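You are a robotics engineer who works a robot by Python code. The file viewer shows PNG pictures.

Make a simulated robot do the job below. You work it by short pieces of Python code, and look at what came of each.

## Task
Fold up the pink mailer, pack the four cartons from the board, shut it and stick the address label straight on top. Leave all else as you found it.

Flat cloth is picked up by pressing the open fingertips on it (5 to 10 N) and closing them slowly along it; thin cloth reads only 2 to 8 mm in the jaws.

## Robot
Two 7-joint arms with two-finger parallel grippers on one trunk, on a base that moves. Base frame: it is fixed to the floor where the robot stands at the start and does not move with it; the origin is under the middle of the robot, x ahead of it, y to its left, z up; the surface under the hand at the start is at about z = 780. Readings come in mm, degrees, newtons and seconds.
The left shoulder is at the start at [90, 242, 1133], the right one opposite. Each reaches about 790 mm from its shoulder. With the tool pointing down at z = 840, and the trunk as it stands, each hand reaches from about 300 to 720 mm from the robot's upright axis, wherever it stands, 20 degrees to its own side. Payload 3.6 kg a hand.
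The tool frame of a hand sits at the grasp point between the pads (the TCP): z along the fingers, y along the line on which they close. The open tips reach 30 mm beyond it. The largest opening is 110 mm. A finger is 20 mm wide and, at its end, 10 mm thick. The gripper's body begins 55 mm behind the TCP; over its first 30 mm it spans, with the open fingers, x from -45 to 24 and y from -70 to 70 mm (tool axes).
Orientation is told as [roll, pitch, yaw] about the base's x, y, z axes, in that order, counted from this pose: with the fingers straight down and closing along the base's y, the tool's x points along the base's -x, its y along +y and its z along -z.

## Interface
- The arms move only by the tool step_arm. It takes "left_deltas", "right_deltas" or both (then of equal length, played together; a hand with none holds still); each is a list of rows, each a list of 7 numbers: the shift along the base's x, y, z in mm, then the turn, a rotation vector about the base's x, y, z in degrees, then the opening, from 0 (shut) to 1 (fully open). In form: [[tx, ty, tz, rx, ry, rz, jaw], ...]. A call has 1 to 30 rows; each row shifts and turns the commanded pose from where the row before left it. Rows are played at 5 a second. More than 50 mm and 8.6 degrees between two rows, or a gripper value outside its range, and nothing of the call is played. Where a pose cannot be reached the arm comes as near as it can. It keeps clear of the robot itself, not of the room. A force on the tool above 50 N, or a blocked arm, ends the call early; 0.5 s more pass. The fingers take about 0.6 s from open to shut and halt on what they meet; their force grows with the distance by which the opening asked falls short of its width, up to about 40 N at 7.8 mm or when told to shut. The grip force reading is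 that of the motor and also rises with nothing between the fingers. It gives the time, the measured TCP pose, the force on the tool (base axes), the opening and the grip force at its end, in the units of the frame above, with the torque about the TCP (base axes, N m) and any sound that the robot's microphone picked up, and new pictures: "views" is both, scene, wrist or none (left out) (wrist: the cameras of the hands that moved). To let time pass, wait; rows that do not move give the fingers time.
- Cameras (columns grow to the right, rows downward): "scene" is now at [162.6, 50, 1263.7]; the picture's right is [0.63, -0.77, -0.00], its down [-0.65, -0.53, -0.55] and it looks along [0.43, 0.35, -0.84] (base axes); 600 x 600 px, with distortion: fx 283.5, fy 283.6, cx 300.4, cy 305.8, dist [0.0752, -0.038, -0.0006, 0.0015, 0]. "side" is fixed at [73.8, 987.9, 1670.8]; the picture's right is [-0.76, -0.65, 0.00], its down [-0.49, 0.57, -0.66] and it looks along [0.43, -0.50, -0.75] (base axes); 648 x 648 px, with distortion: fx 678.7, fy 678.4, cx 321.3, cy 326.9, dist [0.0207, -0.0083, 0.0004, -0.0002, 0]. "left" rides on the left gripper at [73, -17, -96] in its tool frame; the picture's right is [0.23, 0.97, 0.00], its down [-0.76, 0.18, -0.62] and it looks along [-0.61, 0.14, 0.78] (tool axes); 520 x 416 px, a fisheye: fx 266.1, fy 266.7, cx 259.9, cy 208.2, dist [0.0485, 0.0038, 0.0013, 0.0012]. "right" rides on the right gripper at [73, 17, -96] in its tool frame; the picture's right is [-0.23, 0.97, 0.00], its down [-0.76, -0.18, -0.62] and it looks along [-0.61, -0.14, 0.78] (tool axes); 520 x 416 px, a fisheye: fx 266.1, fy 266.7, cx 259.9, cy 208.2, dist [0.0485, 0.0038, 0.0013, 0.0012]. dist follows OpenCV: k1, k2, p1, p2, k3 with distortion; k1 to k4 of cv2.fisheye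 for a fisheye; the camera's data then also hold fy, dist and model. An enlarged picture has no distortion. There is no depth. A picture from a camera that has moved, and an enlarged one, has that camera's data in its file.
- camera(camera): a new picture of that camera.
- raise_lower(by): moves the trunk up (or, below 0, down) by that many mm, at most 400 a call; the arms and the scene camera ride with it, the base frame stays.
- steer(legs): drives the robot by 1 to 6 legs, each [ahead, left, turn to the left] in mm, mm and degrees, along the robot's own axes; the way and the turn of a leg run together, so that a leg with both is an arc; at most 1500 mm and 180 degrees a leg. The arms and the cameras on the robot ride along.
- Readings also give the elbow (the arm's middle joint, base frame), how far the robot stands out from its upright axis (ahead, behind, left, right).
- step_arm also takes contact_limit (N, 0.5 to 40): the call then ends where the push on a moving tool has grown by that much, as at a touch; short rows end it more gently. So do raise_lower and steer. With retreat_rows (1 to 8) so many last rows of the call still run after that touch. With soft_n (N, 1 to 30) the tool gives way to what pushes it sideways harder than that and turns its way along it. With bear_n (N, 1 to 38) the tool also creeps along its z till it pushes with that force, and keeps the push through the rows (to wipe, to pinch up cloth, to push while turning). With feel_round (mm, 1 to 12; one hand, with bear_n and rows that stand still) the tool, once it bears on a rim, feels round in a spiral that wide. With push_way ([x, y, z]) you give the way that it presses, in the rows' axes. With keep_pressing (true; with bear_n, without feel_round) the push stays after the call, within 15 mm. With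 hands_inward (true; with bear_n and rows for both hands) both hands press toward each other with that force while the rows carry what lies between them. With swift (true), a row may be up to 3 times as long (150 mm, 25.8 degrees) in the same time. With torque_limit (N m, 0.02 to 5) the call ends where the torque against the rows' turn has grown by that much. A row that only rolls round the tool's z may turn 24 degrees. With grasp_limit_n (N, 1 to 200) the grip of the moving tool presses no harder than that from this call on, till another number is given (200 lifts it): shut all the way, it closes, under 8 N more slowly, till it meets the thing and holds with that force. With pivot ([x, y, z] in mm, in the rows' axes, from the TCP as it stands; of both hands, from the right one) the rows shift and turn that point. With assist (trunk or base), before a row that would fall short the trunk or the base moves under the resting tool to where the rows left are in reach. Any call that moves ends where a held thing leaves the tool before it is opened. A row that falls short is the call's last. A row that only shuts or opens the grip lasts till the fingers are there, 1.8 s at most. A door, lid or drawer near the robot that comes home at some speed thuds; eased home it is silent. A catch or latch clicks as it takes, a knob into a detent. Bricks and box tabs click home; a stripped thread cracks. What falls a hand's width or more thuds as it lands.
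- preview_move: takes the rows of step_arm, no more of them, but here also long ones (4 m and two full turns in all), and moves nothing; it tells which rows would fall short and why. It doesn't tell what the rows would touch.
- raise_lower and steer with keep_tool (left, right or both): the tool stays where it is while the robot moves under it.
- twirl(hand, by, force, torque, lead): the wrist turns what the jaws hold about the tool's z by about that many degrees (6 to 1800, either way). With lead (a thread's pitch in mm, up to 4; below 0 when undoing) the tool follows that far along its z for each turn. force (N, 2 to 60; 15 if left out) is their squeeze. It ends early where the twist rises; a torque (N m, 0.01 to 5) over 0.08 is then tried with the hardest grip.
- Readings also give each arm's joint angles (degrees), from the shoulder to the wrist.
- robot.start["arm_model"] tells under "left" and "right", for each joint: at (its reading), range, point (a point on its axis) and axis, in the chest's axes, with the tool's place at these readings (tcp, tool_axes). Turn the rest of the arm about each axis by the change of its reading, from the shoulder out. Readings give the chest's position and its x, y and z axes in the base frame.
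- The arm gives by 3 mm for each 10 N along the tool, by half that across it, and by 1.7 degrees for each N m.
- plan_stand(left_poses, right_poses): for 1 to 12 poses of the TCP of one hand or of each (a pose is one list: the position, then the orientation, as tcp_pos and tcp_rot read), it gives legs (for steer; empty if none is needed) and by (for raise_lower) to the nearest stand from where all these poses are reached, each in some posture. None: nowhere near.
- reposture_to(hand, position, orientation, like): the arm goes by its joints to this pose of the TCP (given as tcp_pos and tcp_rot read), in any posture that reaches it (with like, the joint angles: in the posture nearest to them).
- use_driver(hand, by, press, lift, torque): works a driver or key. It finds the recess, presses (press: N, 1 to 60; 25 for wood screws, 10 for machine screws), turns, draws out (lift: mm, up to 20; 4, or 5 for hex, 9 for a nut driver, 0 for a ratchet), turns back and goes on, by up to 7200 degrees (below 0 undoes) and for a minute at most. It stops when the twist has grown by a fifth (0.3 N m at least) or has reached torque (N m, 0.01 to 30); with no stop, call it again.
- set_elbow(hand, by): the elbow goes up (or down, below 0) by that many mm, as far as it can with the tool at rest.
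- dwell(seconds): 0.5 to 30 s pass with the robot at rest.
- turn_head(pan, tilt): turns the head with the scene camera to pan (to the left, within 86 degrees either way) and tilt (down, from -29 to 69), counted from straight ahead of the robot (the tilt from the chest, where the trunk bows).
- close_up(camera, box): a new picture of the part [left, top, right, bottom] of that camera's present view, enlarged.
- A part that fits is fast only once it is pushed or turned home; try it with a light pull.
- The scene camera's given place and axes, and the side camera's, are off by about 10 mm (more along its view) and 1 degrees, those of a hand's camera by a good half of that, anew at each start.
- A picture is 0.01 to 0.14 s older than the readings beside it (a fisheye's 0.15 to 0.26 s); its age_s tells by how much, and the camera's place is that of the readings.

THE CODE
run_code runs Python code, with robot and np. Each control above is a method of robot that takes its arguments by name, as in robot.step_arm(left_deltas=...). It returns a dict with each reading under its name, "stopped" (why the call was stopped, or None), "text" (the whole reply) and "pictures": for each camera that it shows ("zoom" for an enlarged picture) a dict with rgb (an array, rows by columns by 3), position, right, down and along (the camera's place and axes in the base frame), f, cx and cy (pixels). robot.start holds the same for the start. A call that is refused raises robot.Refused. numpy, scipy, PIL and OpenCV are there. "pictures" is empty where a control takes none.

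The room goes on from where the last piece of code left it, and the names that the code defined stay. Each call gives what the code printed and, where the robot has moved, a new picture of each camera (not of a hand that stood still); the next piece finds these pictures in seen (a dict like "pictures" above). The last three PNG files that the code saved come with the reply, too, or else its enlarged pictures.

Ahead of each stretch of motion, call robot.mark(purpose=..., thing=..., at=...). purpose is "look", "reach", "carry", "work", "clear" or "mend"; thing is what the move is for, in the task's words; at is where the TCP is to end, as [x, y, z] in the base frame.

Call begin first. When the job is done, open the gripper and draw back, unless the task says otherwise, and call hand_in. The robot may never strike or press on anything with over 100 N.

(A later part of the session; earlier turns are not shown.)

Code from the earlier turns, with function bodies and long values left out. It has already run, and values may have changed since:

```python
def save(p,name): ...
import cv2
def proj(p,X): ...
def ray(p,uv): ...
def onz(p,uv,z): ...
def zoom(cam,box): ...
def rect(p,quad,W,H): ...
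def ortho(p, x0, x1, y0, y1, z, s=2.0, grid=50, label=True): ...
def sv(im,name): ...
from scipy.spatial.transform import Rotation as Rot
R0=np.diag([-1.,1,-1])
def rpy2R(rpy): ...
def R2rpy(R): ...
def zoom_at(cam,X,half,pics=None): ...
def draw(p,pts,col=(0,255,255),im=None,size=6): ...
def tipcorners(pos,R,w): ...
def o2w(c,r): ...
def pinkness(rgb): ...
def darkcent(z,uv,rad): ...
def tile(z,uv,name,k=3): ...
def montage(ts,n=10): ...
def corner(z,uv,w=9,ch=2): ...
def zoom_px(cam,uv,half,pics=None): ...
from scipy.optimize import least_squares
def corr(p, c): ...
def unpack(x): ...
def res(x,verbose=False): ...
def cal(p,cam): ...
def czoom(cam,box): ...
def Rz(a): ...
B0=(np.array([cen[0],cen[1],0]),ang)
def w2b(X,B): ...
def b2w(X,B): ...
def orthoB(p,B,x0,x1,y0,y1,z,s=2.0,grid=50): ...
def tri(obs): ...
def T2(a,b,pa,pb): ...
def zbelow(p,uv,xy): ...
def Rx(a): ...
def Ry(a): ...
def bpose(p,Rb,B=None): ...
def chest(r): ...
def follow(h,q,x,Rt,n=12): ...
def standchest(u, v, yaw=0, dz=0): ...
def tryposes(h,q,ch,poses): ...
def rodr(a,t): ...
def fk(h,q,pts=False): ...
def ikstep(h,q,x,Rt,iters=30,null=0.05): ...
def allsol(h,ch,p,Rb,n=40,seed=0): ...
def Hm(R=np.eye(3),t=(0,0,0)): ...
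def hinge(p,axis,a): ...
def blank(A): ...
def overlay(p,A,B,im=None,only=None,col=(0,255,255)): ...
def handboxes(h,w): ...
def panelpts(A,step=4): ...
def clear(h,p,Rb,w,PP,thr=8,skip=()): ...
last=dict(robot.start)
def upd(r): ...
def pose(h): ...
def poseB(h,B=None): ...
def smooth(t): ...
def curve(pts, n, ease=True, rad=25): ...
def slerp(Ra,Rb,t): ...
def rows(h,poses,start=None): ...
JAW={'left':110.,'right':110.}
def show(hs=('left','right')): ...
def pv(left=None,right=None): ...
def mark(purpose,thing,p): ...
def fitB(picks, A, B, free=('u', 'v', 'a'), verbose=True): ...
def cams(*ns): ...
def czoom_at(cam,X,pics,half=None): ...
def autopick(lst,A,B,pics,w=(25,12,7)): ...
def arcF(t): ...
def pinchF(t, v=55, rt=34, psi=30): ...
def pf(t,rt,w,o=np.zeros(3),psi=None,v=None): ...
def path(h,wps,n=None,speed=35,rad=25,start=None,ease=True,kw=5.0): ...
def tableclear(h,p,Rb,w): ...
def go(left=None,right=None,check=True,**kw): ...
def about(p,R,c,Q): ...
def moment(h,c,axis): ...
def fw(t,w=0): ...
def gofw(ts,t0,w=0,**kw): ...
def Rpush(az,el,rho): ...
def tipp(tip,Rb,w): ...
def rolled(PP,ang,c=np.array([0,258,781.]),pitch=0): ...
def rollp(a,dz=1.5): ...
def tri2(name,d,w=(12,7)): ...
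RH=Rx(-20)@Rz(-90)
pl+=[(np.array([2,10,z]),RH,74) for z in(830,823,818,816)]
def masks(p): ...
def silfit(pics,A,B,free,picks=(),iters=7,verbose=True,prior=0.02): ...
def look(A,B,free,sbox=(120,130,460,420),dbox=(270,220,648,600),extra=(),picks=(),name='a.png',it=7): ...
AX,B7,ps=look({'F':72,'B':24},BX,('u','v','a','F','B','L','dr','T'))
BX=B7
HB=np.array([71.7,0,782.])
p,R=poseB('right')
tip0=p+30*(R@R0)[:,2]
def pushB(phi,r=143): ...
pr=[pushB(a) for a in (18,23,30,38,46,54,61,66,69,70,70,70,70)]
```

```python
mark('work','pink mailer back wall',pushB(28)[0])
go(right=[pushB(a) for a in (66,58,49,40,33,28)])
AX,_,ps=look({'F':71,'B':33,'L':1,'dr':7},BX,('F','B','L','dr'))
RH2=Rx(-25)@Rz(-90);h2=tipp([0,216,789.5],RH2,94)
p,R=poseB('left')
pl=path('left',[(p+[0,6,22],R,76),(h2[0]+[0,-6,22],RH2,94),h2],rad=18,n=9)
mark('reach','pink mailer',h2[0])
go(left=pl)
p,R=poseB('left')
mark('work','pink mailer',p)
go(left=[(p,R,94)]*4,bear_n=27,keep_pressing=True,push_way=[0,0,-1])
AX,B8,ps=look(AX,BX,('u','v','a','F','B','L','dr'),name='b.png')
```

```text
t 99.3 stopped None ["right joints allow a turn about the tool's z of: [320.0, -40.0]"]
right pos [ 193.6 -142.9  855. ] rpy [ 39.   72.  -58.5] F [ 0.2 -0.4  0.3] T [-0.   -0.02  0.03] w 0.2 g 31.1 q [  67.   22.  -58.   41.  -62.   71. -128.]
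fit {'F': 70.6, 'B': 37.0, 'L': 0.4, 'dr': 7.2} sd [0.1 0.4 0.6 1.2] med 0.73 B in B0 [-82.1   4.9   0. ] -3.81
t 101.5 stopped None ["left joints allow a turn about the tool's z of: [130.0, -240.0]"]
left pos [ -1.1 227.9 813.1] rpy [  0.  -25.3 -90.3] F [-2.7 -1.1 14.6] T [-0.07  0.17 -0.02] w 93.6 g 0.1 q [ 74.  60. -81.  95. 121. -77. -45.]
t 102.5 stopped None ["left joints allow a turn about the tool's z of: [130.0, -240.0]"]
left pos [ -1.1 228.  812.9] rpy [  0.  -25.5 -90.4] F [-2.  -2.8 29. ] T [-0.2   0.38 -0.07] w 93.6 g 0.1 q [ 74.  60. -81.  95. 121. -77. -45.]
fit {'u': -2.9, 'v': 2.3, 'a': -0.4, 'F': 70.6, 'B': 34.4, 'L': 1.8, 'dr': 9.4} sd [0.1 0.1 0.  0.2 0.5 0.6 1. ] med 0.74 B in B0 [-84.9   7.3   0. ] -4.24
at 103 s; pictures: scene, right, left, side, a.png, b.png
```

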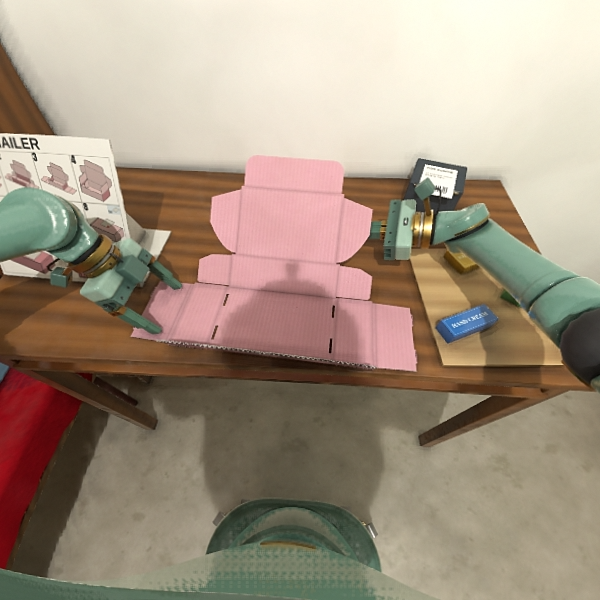

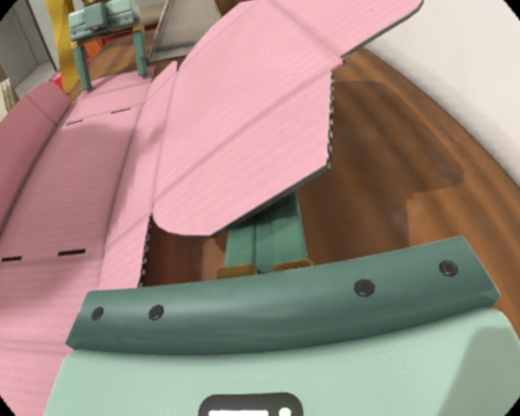

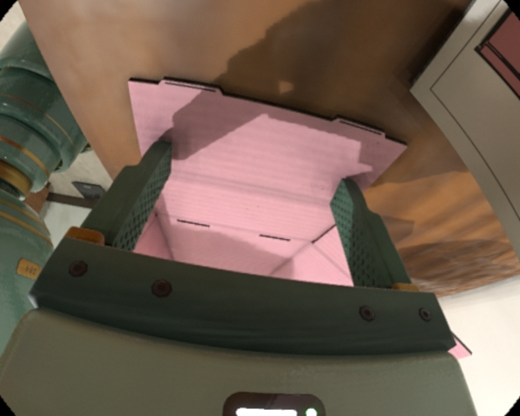

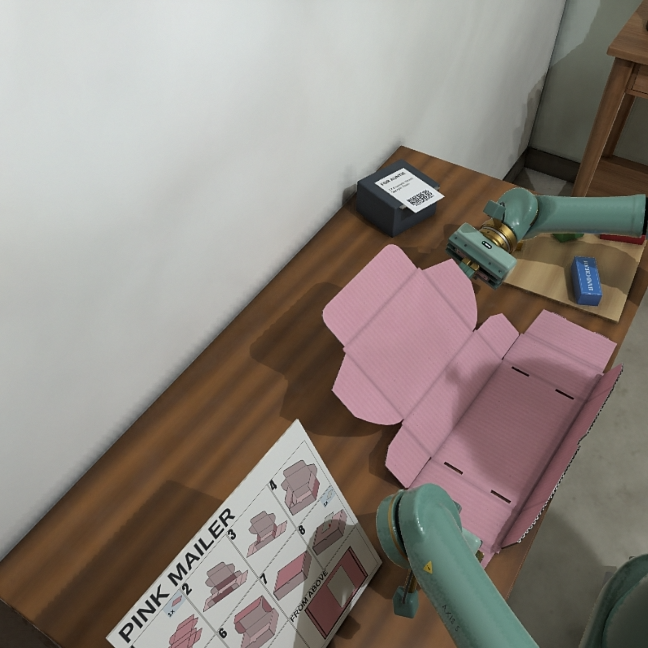

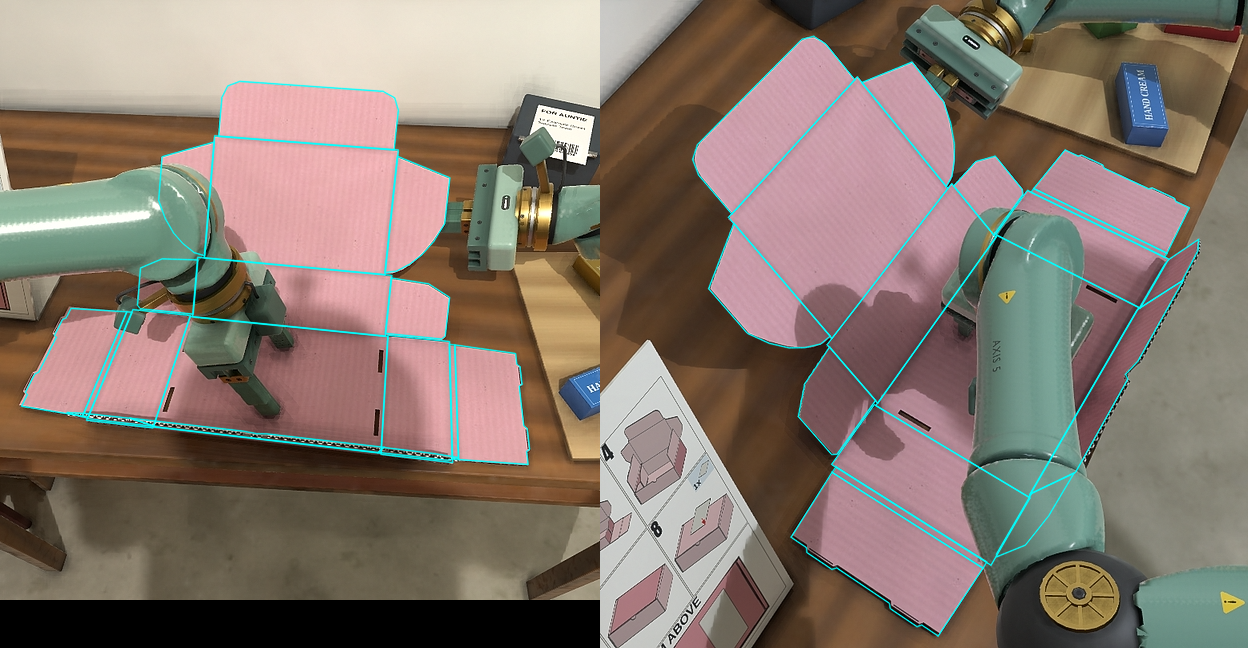

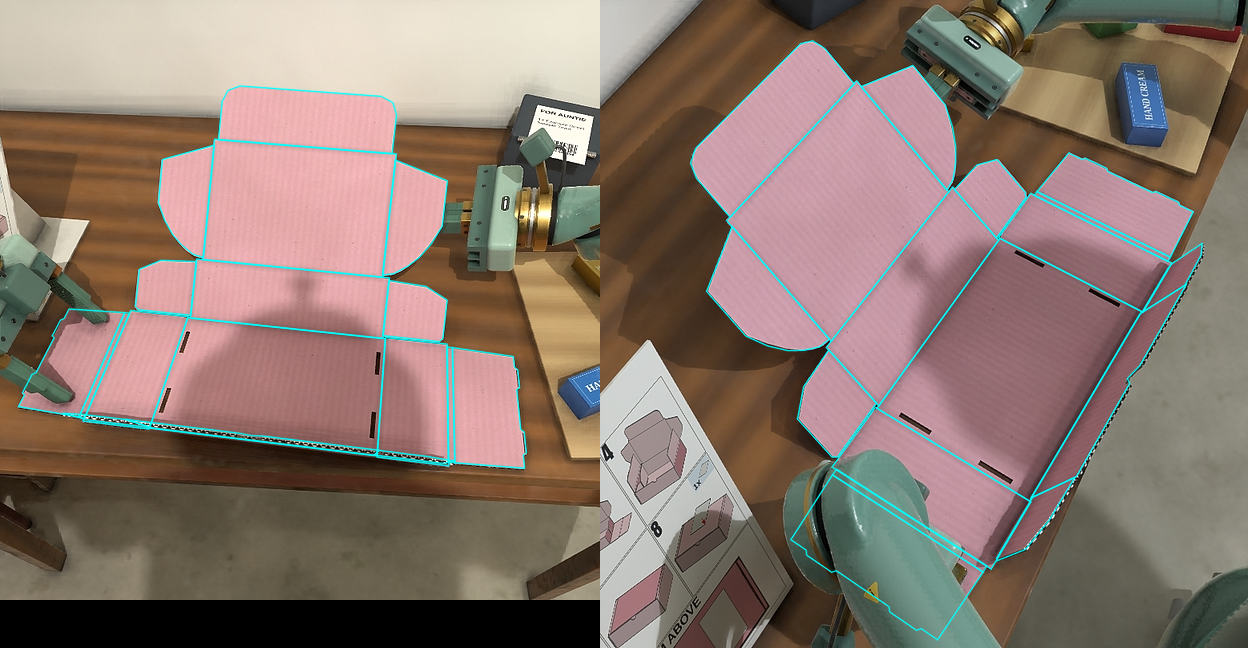

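```python
BX=B8
mark('work','pink mailer back wall',pushB(142)[0])
go(right=[pushB(a) for a in (32,39,48,58,68,78,88,98,108,117,126,133,139,142,142,142)])
AX,B9,ps=look({'F':71,'B':143,'L':5,'dr':8},BX,('u','v','a','B','L','dr'));show(['left'])
```

```text
t 105.8 stopped None ["right joints allow a turn about the tool's z of: [330.0, -110.0]"]
right pos [ -39.8 -128.5  886.8] rpy [  0.8  61.7 -87.7] F [3.3 0.5 1.3] T [ 0.07 -0.09 -0.11] w 0.2 g 30.9 q [ 61.  54. -72. 117. -85.  41. -62.]
fit {'u': -0.7, 'v': -0.6, 'a': -0.2, 'B': 138.3, 'L': 14.3, 'dr': 6.0} sd [0.1 0.2 0.  0.7 1.  0.7] med 0.87 B in B0 [-85.6   6.8   0. ] -4.41
left pos [  0.2 225.9 812.9] rpy [  0.  -25.7 -90.1] F [-0.8 -2.3 26.9] T [-0.17  0.39 -0.11] w 93.6 g 0.1 q [ 74.  60. -81.  95. 121. -77. -45.]
at 106 s; pictures: scene, right, side, a.png
```

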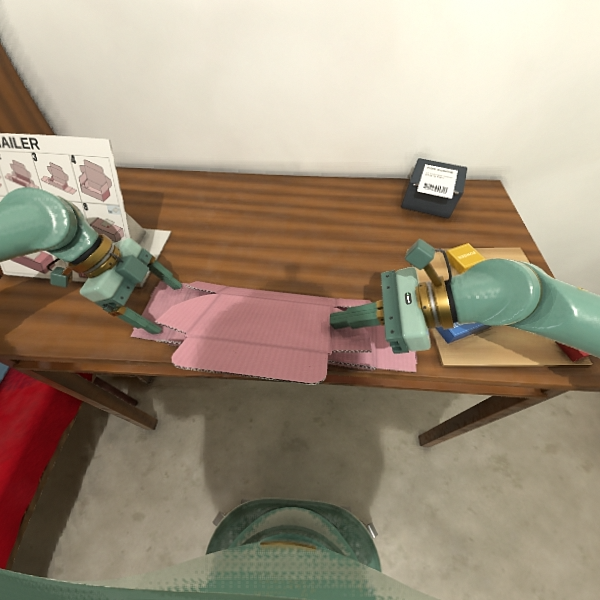

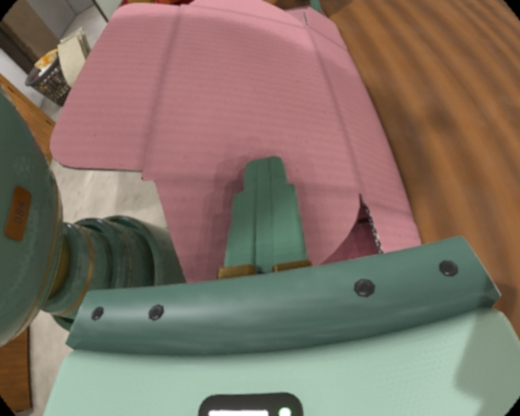

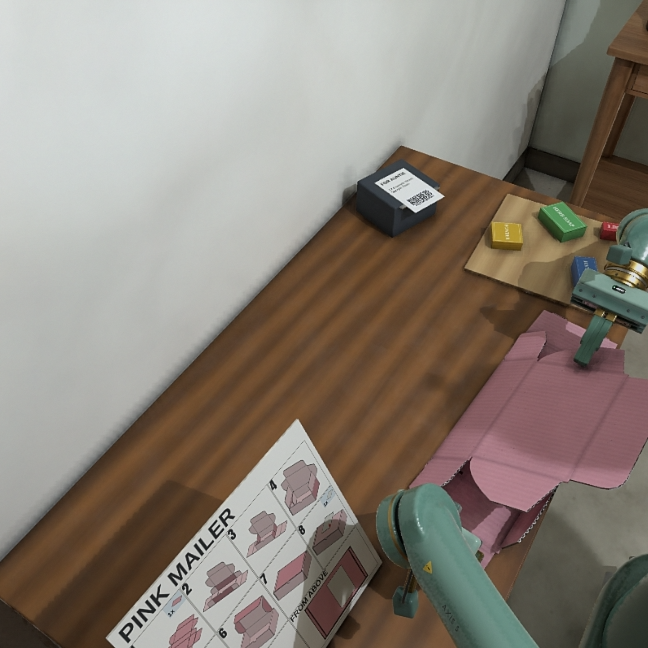

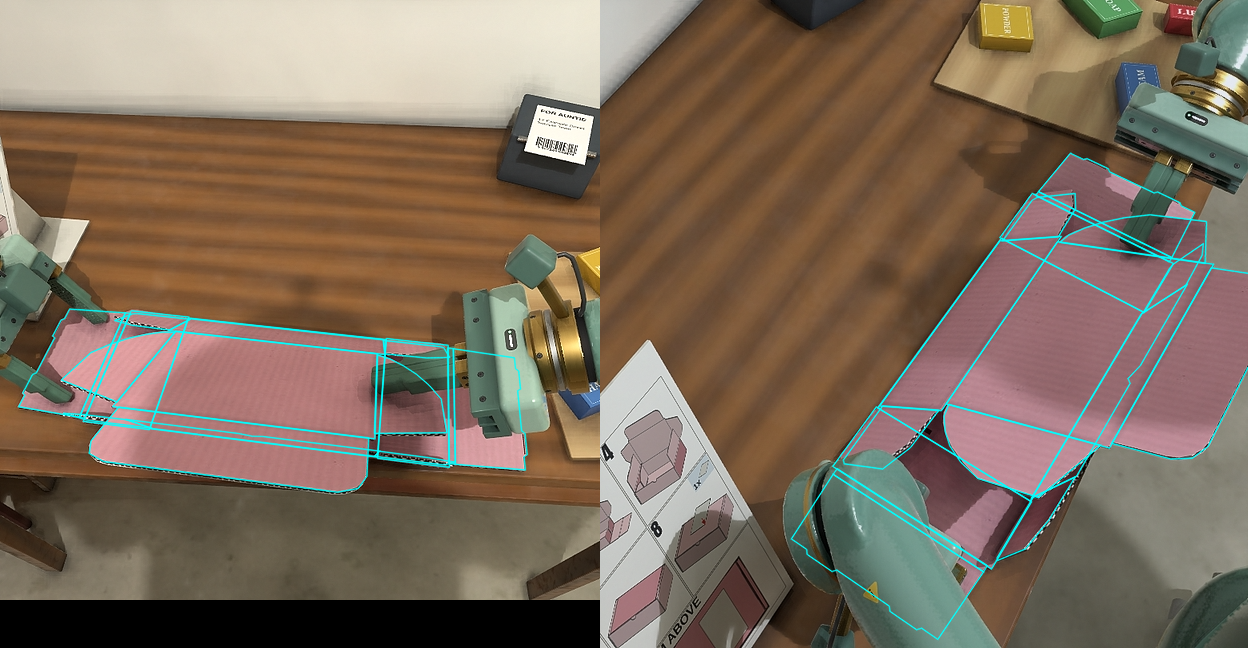

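```python
BX=B9
mark('clear','pink mailer back wall',pushB(62)[0])
go(right=[pushB(a) for a in (138,129,119,108,97,86,76,68,62)])
AX,B9,ps=look({'F':71,'B':76,'L':4,'dr':7},BX,('u','v','a','F','B','L','dr'))
```

```text
t 109.2 stopped None ["right joints allow a turn about the tool's z of: [320.0, -60.0]"]
right pos [ 140.4 -132.2  914.6] rpy [ 13.2  75.6 -72.9] F [-0.1 -0.5 -0.8] T [ 0.02 -0.02 -0.01] w 0.2 g 31.1 q [  68.   30.  -61.   63.  -64.   74. -111.]
fit {'u': -0.1, 'v': 0.5, 'a': 0.0, 'F': 70.8, 'B': 67.7, 'L': 1.2, 'dr': 6.7} sd [0.1 0.1 0.  0.2 0.3 0.4 0.5] med 0.72 B in B0 [-85.7   7.3   0. ] -4.41
at 109 s; pictures: scene, right, side, a.png
```

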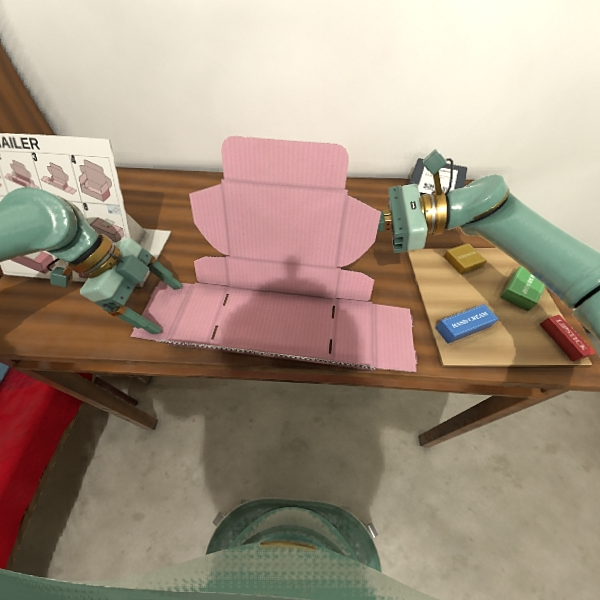

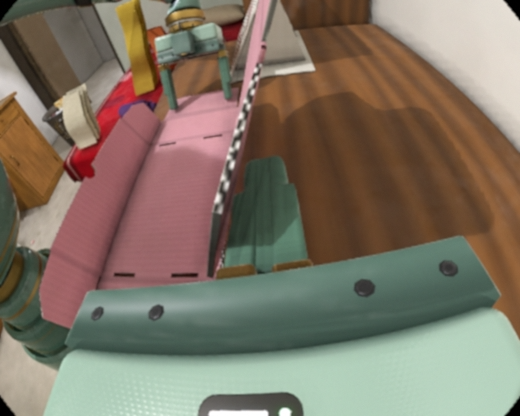

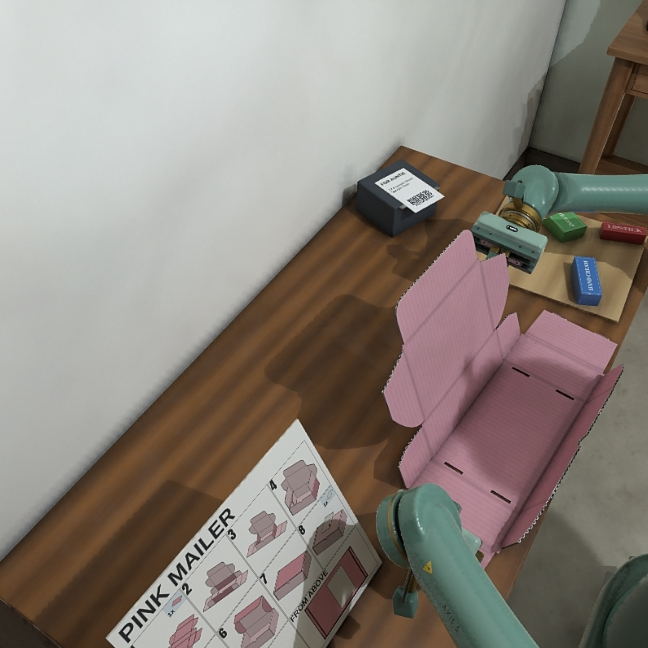

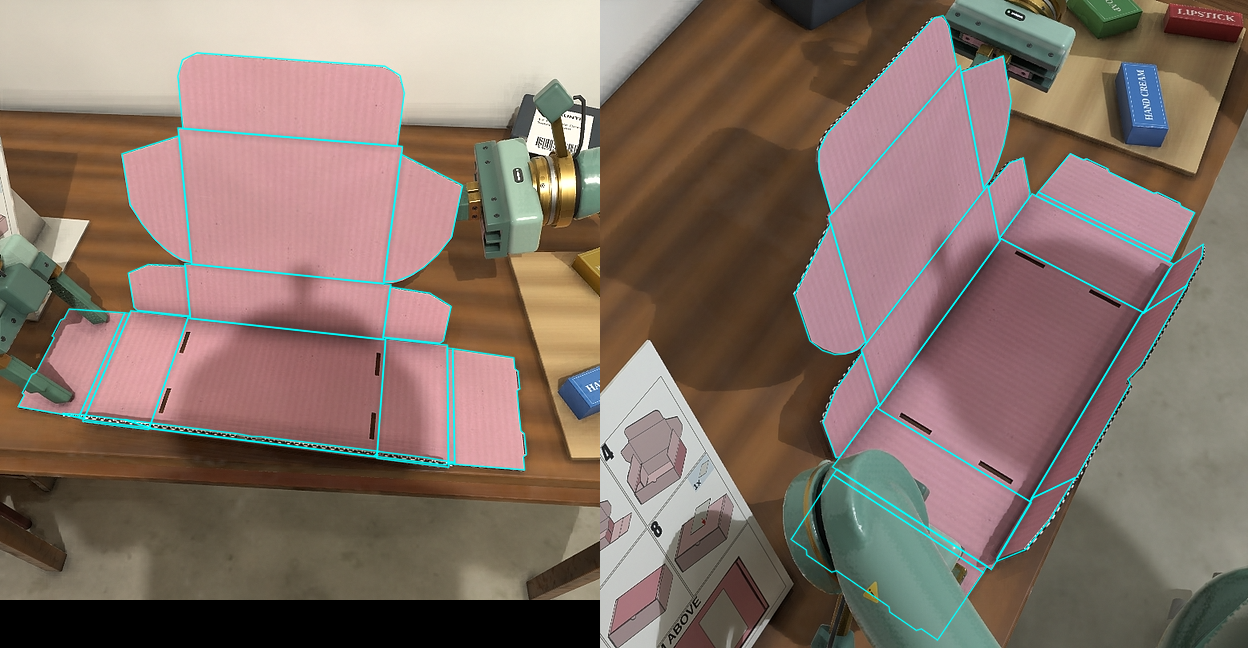

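```python
def pushB2(th):
    r=np.interp(th,[65,115,150,170],[142,135,88,84]);el=np.interp(th,[65,90,150,170],[14,14,34,40]);az=np.interp(th,[65,80,150],[-3,-8,-2])
    Rb=Rpush(az,el,np.interp(th,[65,80],[-87,-90]));R=Rb@R0
    w=np.array([np.cos(np.radians(th)),0,np.sin(np.radians(th))]);n=np.array([w[2],0,-w[0]])
    off=1.5+10*(abs(R[:,0]@n)+abs(R[:,1]@n))
    return tipp(HB+r*w+off*n+[0,-99,0],Rb,0)
for th in(68,100,130,150,160,166):
    print(th,pushB2(th)[0].round(0),clear('right',*pushB2(th),panelpts({'F':71,'B':th,'L':0,'dr':7}),thr=10))
pr=[pushB2(a) for a in (70,77,86,96,106,115,123,130,137,143,149,154,158,161,161,161)]
mark('work','pink mailer back wall',pushB2(166)[0])
go(right=pr)
AX,B9,ps=look({'F':69,'B':160,'L':-2,'dr':7},BX,('u','v','a','F','B','L'));show(['left'])
```

```text
68 [ 140. -128.  915.] [('L', 'tip-', 2.0), ('dr', 'tip-', 1.9), ('dr', 'fin-', -0.4), ('dr', 'brk-', 5.1)]
100 [  63. -127.  928.] [('L', 'tip-', 2.1), ('dr', 'tip-', 2.0), ('dr', 'fin-', 2.9)]
130 [  11. -126.  893.] [('L', 'tip+', 9.4), ('L', 'tip-', 1.8), ('dr', 'tip+', 9.3), ('dr', 'tip-', 1.7), ('dr', 'fin-', 7.3)]
150 [   3. -124.  855.] [('L', 'tip+', 6.6), ('L', 'tip-', 1.8), ('dr', 'tip+', 6.6), ('dr', 'tip-', 1.7)]
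160 [  -4. -123.  841.] [('B', 'tip+', 9.4), ('L', 'tip+', 5.0), ('L', 'tip-', 1.8), ('dr', 'tip+', 5.1), ('dr', 'tip-', 1.9)]
166 [  -7. -122.  832.] [('B', 'tip+', 7.3), ('L', 'tip+', 4.0), ('L', 'tip-', 1.9), ('dr', 'tip+', 4.1), ('dr', 'tip-', 2.0)]
t 112.9 stopped None ["right joints allow a turn about the tool's z of: [230.0, -110.0]"]
right pos [  -5.3 -120.9  847.7] rpy [  0.9  54.1 -87.3] F [-1.2  1.2 21.9] T [ 0.48  0.05 -0.03] w 0.2 g 30.7 q [ 66.  48. -78. 107. -90.  46. -62.]
fit {'u': 0.4, 'v': 0.6, 'a': -0.1, 'F': 67.9, 'B': 186.8, 'L': -24.9} sd [0.2 0.2 0.  0.4 1.2 1.3] med 1.3 B in B0 [-85.2   7.4   0. ] -4.52
left pos [  0.2 226.5 812.9] rpy [  0.  -25.6 -89.9] F [ 1.3 -1.9 28.5] T [-0.2   0.46 -0.11] w 93.6 g 0.1 q [ 74.  60. -81.  94. 121. -77. -45.]
at 113 s; pictures: scene, right, side, a.png
```

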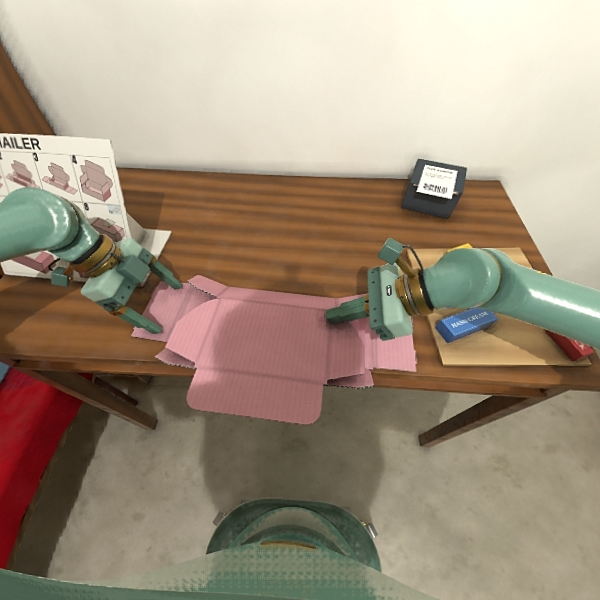

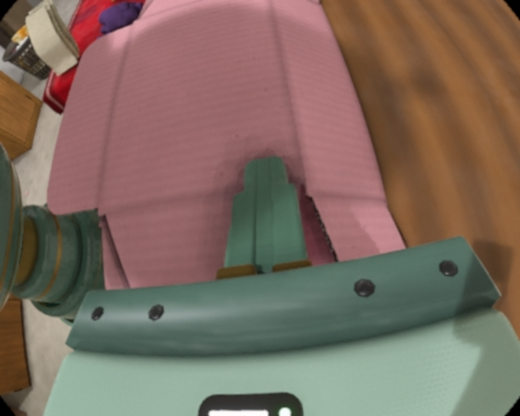

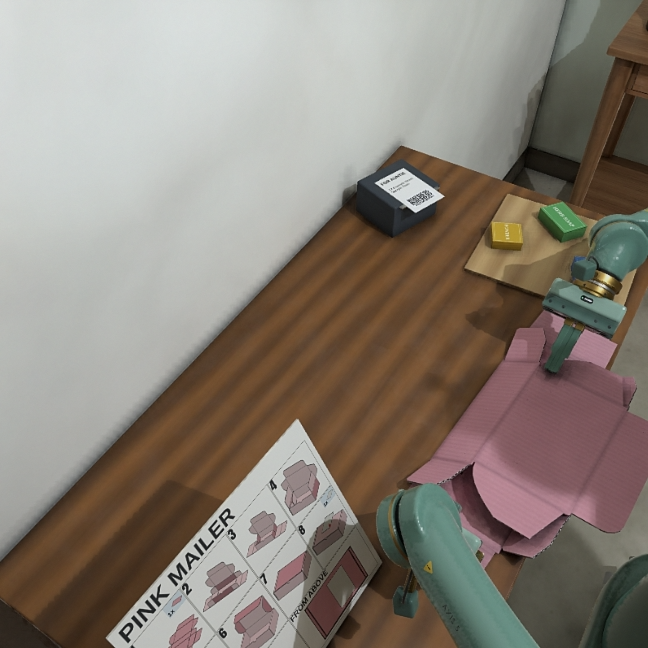

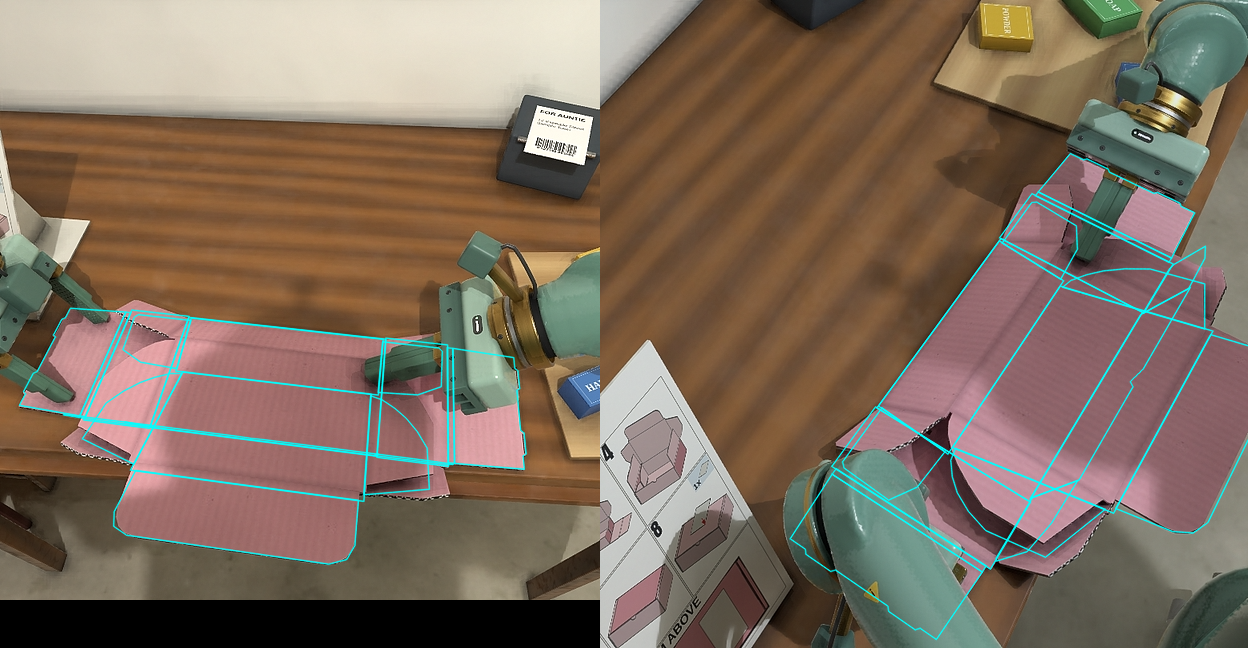

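```python
AX,_,ps=look({'F':40,'B':145,'L':25,'dr':7,'eBl':-22,'eBr':-22},BX,('F','B','L','T','eBl','eBr','dr','dl'),dbox=(400,290,648,570))
z=czoom('side',[400,430,520,540]);z2=czoom('side',[485,300,595,410]);sv(np.hstack([z['rgb'],z2['rgb']]).astype(np.uint8),'b.png')
z=czoom('left',[130,150,400,300]);save(z,'c.png')
```

```text
fit {'F': 34.2, 'B': 149.3, 'L': 28.0, 'T': 1.0, 'eBl': -27.7, 'eBr': -28.3, 'dr': 6.0, 'dl': -0.3} sd [0.2 0.2 0.4 1.3 0.3 0.5 0.7 1.5] med 0.72 B in B0 [-85.6   6.8   0. ] -4.41
at 115 s; pictures: a.png, b.png, c.png
```

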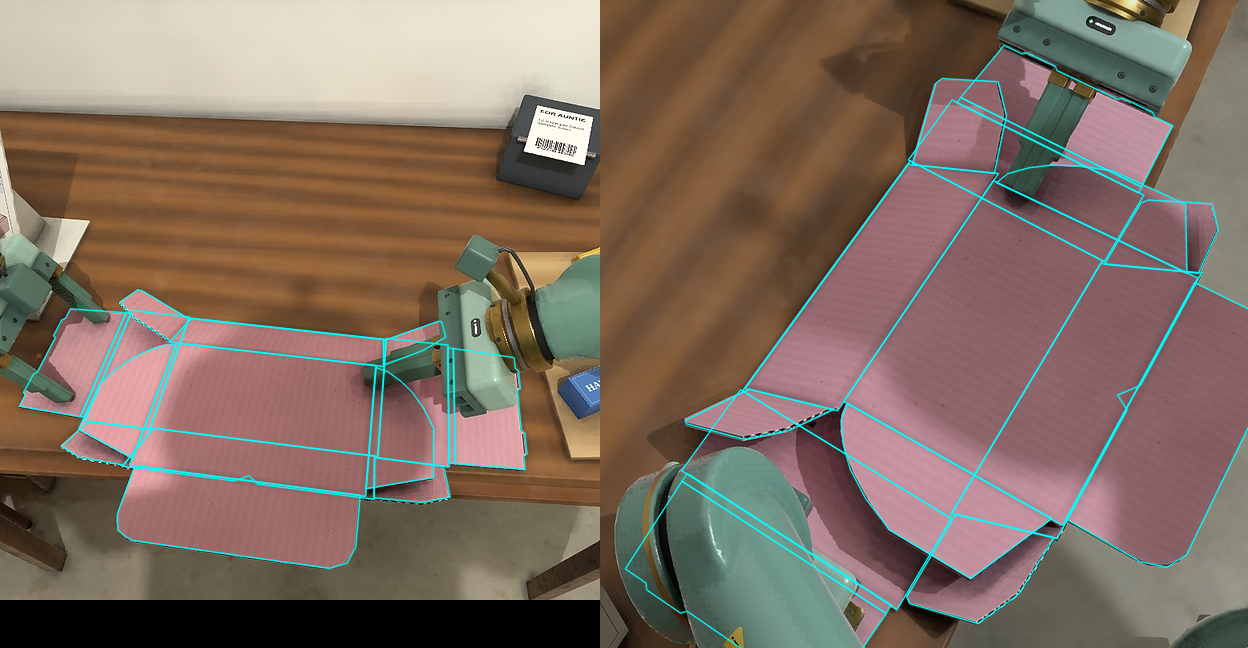

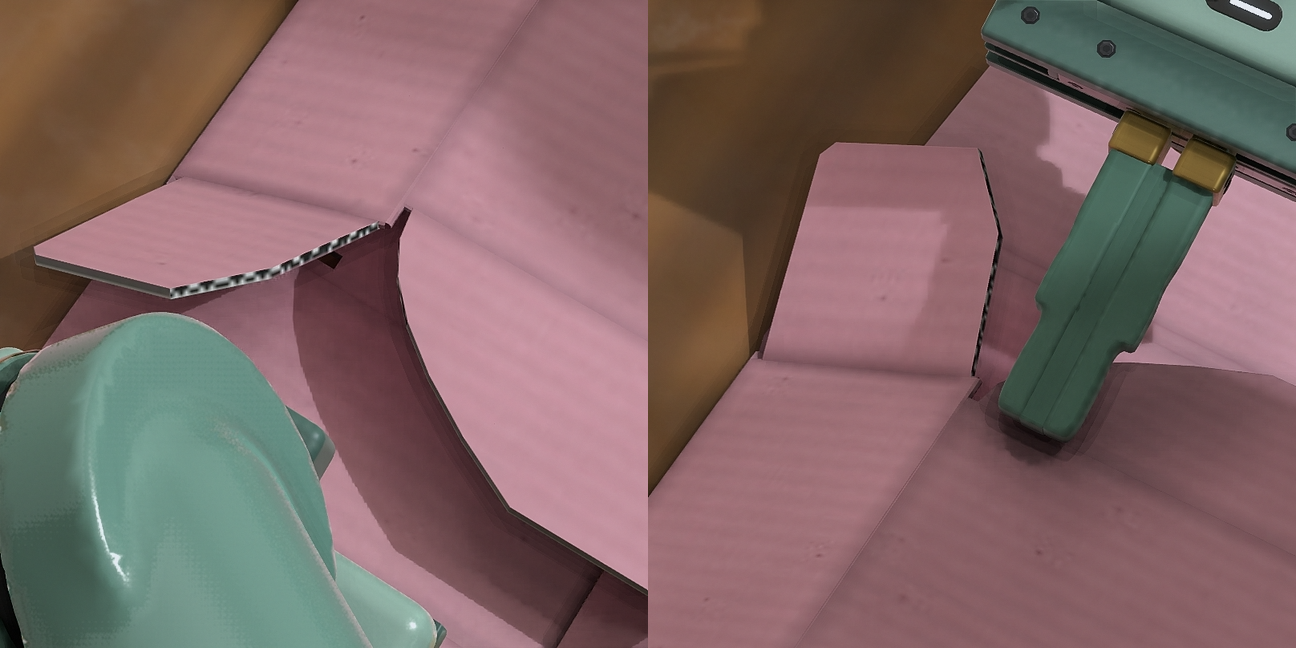

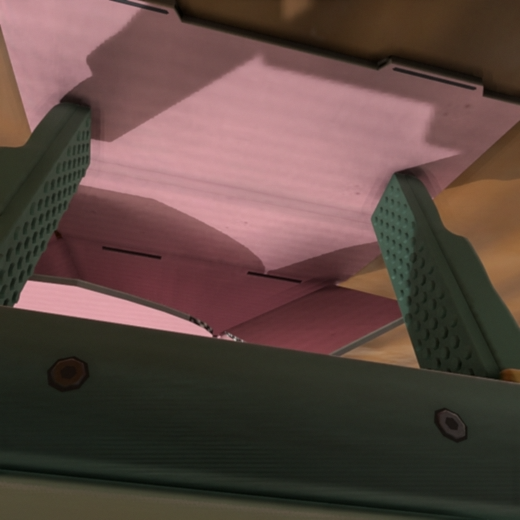

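```python
mark('clear','pink mailer back wall',pushB2(66)[0])
go(right=[pushB2(a) for a in (158,153,146,138,128,117,106,95,85,76,69,65)])
AX,B9,ps=look({'F':66,'B':70,'L':8,'dr':7,'eBl':-8,'eBr':-8},BX,('u','v','a','F','B','L','dr','eBl','eBr'))
```

```text
t 118.1 stopped None ["right joints allow a turn about the tool's z of: [320.0, -60.0]"]
right pos [ 147.5 -131.   903.5] rpy [  8.9  74.7 -77.1] F [ 0.4  0.6 -0.2] T [ 0.02 -0.03 -0.03] w 0.2 g 31.3 q [  69.   29.  -62.   58.  -64.   76. -113.]
fit {'u': -0.2, 'v': 0.5, 'a': 0.0, 'F': 54.5, 'B': 85.0, 'L': 16.0, 'dr': 7.8, 'eBl': -9.4, 'eBr': -9.5} sd [0.2 0.1 0.  0.2 0.3 0.4 0.4 0.4 0.4] med 0.69 B in B0 [-85.8   7.4   0. ] -4.41
at 118 s; pictures: scene, right, side, a.png
```

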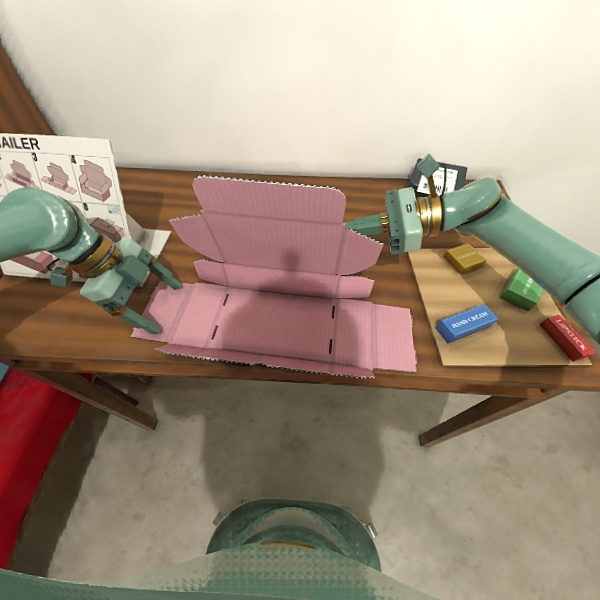

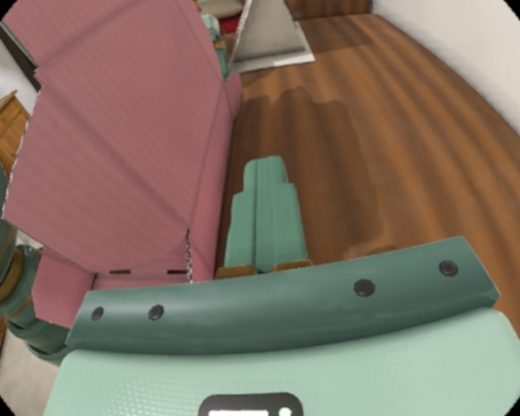

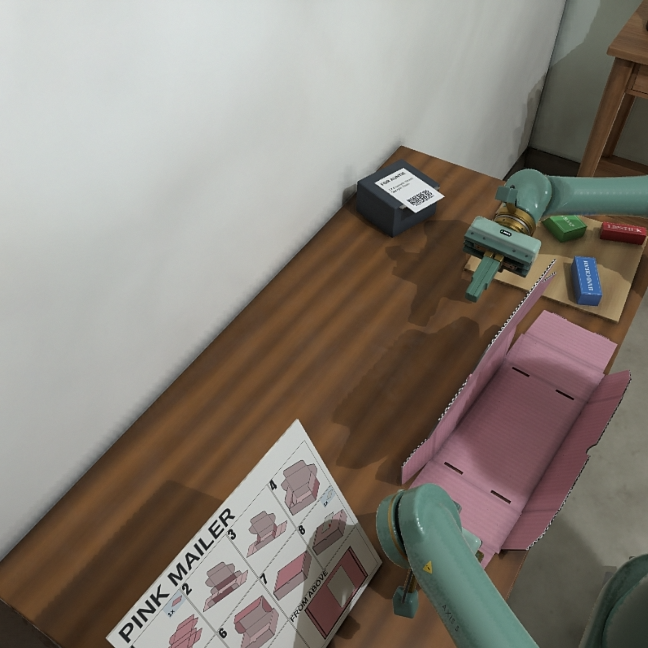

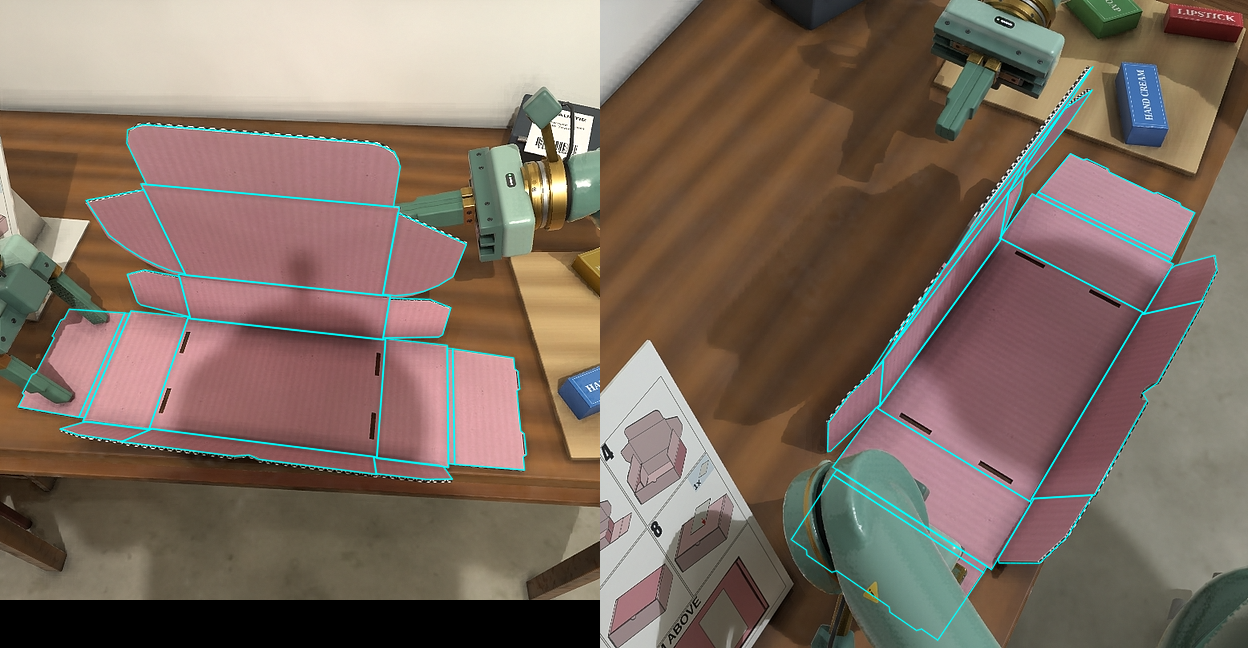

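```python
BX=B9
def startpose(h):
    p,R=poseB(h);F_=Rz(BX[1]).T@np.array(last[h+'_ft_force'])
    return (p-0.26*F_ if np.linalg.norm(F_)>3.5 else p),R
def rows(h,poses,start=None):
    p,R=start[:2] if start else (poseB(h) if HOLDREL else startpose(h));out=[];Q=Rz(BX[1])
    for pp,RR,w in poses:
        out.append([float(x) for x in list(Q@(np.array(pp,float)-p))+list(Q@Rot.from_matrix(RR@R.T).as_rotvec(degrees=True))+[np.clip(w/110,0,1)]]);p,R=np.array(pp,float),RR
    return out
HOLDREL=False
PPx=panelpts(AX)
p,R=poseB('left')
pl=path('left',[(p+[-4,0,70],R,94),pf(82,72,90,v=90),pf(66,60,70,v=40),pf(62,33,50)],rad=25)
print(len(pl));pv(left=pl)
for a in pl: print(a[0].round(0),round(a[2]),clear('left',*a,PPx,thr=10),tableclear('left',*a))
```

```text
9
preview 9 every row is in reach
[ -1. 226. 835.] 94 [] (np.float64(23.5), 'tip+')
[ -3. 225. 866.] 94 [] (np.float64(54.4), 'tip+')
[-20. 201. 882.] 93 [] (np.float64(68.6), 'tip-')
[-44. 167. 880.] 92 [] (np.float64(65.0), 'tip-')
[-67. 132. 878.] 91 [('eFl', 'tip-', 6.9)] (np.float64(63.1), 'tip-')
[-88.  98. 873.] 85 [] (np.float64(59.6), 'tip-')
[-100.   71.  863.] 75 [] (np.float64(51.3), 'tip-')
[-103.   56.  852.] 64 [] (np.float64(39.4), 'tip-')
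[-98.  47. 832.] 50 [] (np.float64(18.0), 'tip-')
at 118 s; pictures: scene, side
```

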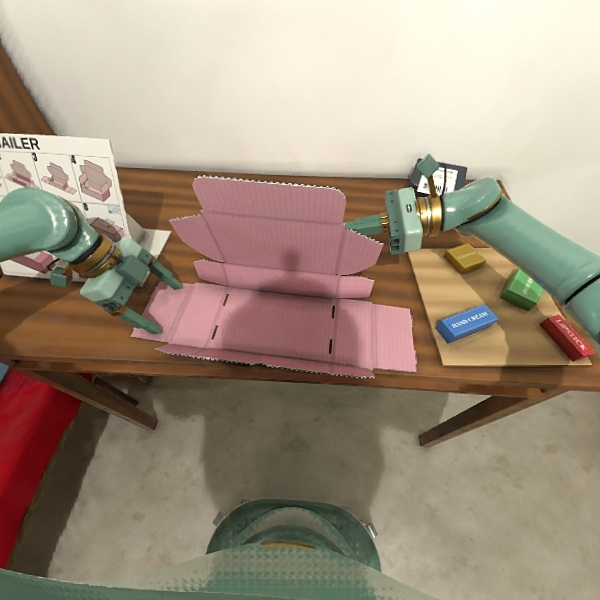

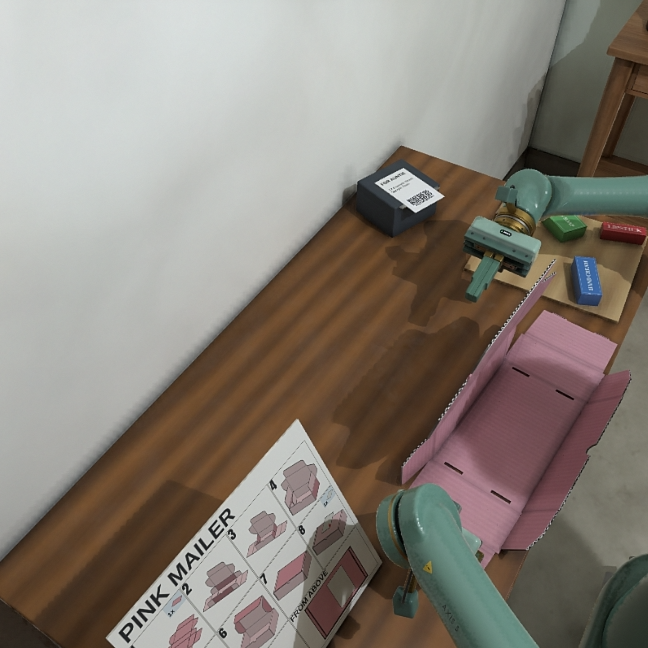

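```python
def still(h,n,w=None,quiet=False,**kw):
    if w is not None: JAW[h]=w
    r=upd(robot.step_arm(**{h+'_deltas':[[0,0,0,0,0,0,JAW[h]/110]]*n},**kw))
    if not quiet: print('t',r['time_s'],r['stopped'],notes(r));show([h])
    return r
def notes(r): return [l for l in r['text'].split('\n') if not l.startswith(('left_','right_','time_s','trunk travel','robot x','stands out','chest ','head pan','left joints allow','right joints allow'))]
def frame(A,n):
    # origin and axes of a panel as a matrix that takes flat-blank coordinates to the box frame
    P0=blank({})[n];P1=blank(A)[n];c0,c1=P0.mean(0),P1.mean(0)
    nn=lambda P_:np.cross(P_[1]-P_[0],P_[-1]-P_[0])/np.linalg.norm(np.cross(P_[1]-P_[0],P_[-1]-P_[0]))
    R=Rot.align_vectors(np.vstack([P1-c1,nn(P1)*50]),np.vstack([P0-c0,nn(P0)*50]))[0].as_matrix()
    return lambda x:R@(np.array(x,float)-c0)+c1,R
def toolR(z,x):
    z=np.array(z,float);z/=np.linalg.norm(z);x=np.array(x,float);x-=z*(x@z);x/=np.linalg.norm(x)
    return np.stack([x,np.cross(z,x),z],1)@R0.T
Tf,Rf=frame(AX,'dr')
Rg=toolR(Rf@np.array([-0.17,1,0]),Rf@np.array([1,0,0]));dg=(Rg@R0)[:,2]
tipg=Tf([218,-114,781.6]);print(tipg,dg)
p,R=poseB('right')
pr=path('right',[(p+[-4,-72,8],slerp(R,Rg,0.2),14),tipp(tipg-66*dg,Rg,44)],rad=30,n=11)
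p,R=poseB('left')
pl=path('left',[(p+[-4,0,76],R,94),pf(82,79,90,v=90),pf(64,62,70,v=40),pf(57,33,44)],rad=25,n=11)
for a,b in zip(pl,pr): print(clear('left',*a,PPx,thr=10),b[0].round(0),clear('right',*b,PPx,thr=12))
mark('reach','pink mailer front wall',pl[-1][0])
go(left=pl,right=pr)
still('left',4,0)
pA,RA=pf(57,33,0)[:2];tA=57
mark('work','pink mailer front wall',fw(91)[0])
gofw([62,69,77,84,89,91,91,91],57)
AX,B10,ps=look(dict(AX,F=91),BX,('u','v','a','F','B','L','dr'))
```

```text
[  62.55 -114.02  926.92] [ 0.16  0.98 -0.14]
[] [ 147. -141.  905.] []
[] [ 147. -153.  906.] []
[] [ 146. -169.  908.] []
[] [ 143. -185.  910.] []
[] [ 133. -199.  914.] []
[] [ 116. -205.  920.] []
[] [  99. -205.  925.] []
[] [  83. -206.  930.] [('dr', 'tip-', 10.5)]
[] [  68. -207.  934.] [('dr', 'tip-', 10.5)]
[] [  56. -207.  938.] []
[] [  47. -208.  940.] []
t 121.5 stopped None ["left joints allow a turn about the tool's z of: [230.0, -220.0]", "right joints allow a turn about the tool's z of: [340.0, -70.0]"]
left pos [-101.6   48.5  824.7] rpy [  37.8  -28.4 -110.2] F [-0.7 -0.2 -0.2] T [-0.01  0.    0.  ] w 43.7 g 0.0 q [ 52.  59. -81. 137.  40. -51.  -3.]
right pos [  47.4 -206.4  939.5] rpy [ 52.5  76.4 -46.6] F [-0.7  0.3  0.6] T [ 0.01 -0.01 -0.01] w 44.2 g 0.0 q [  46.   57.  -49.  104.  -50.   46. -106.]
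t 122.7 None []
left pos [-102.2   48.6  825.6] rpy [  38.2  -28.3 -110.4] F [ 1.9 -0.5  4. ] T [ 0.04 -0.13  0.  ] w 2.6 g 39.5 q [ 52.  59. -81. 137.  40. -51.  -3.]
None []
left pos [-69.7  48.1 834.4] rpy [ -1.4 -34.4 -89.3] F [1.2 1.  4. ] T [-0.1  -0.11 -0.06] w 2.6 g 40.0 q [ 73.  51. -85. 118. 103. -63. -16.]
right pos [  47.1 -206.5  939.5] rpy [ 52.5  76.4 -46.6] F [ 0.9  0.1 -0.9] T [-0.   -0.04  0.02] w 44.2 g 0.1 q [  46.   57.  -49.  104.  -50.   46. -106.]
M -0.057
fit {'u': 0.9, 'v': 1.7, 'a': -0.1, 'F': 92.2, 'B': 81.1, 'L': 14.0, 'dr': 6.9} sd [0.1 0.1 0.  0.6 0.3 0.4 0.4] med 0.66 B in B0 [-84.8   9.    0. ] -4.47
at 125 s; pictures: scene, right, left, side, a.png
```

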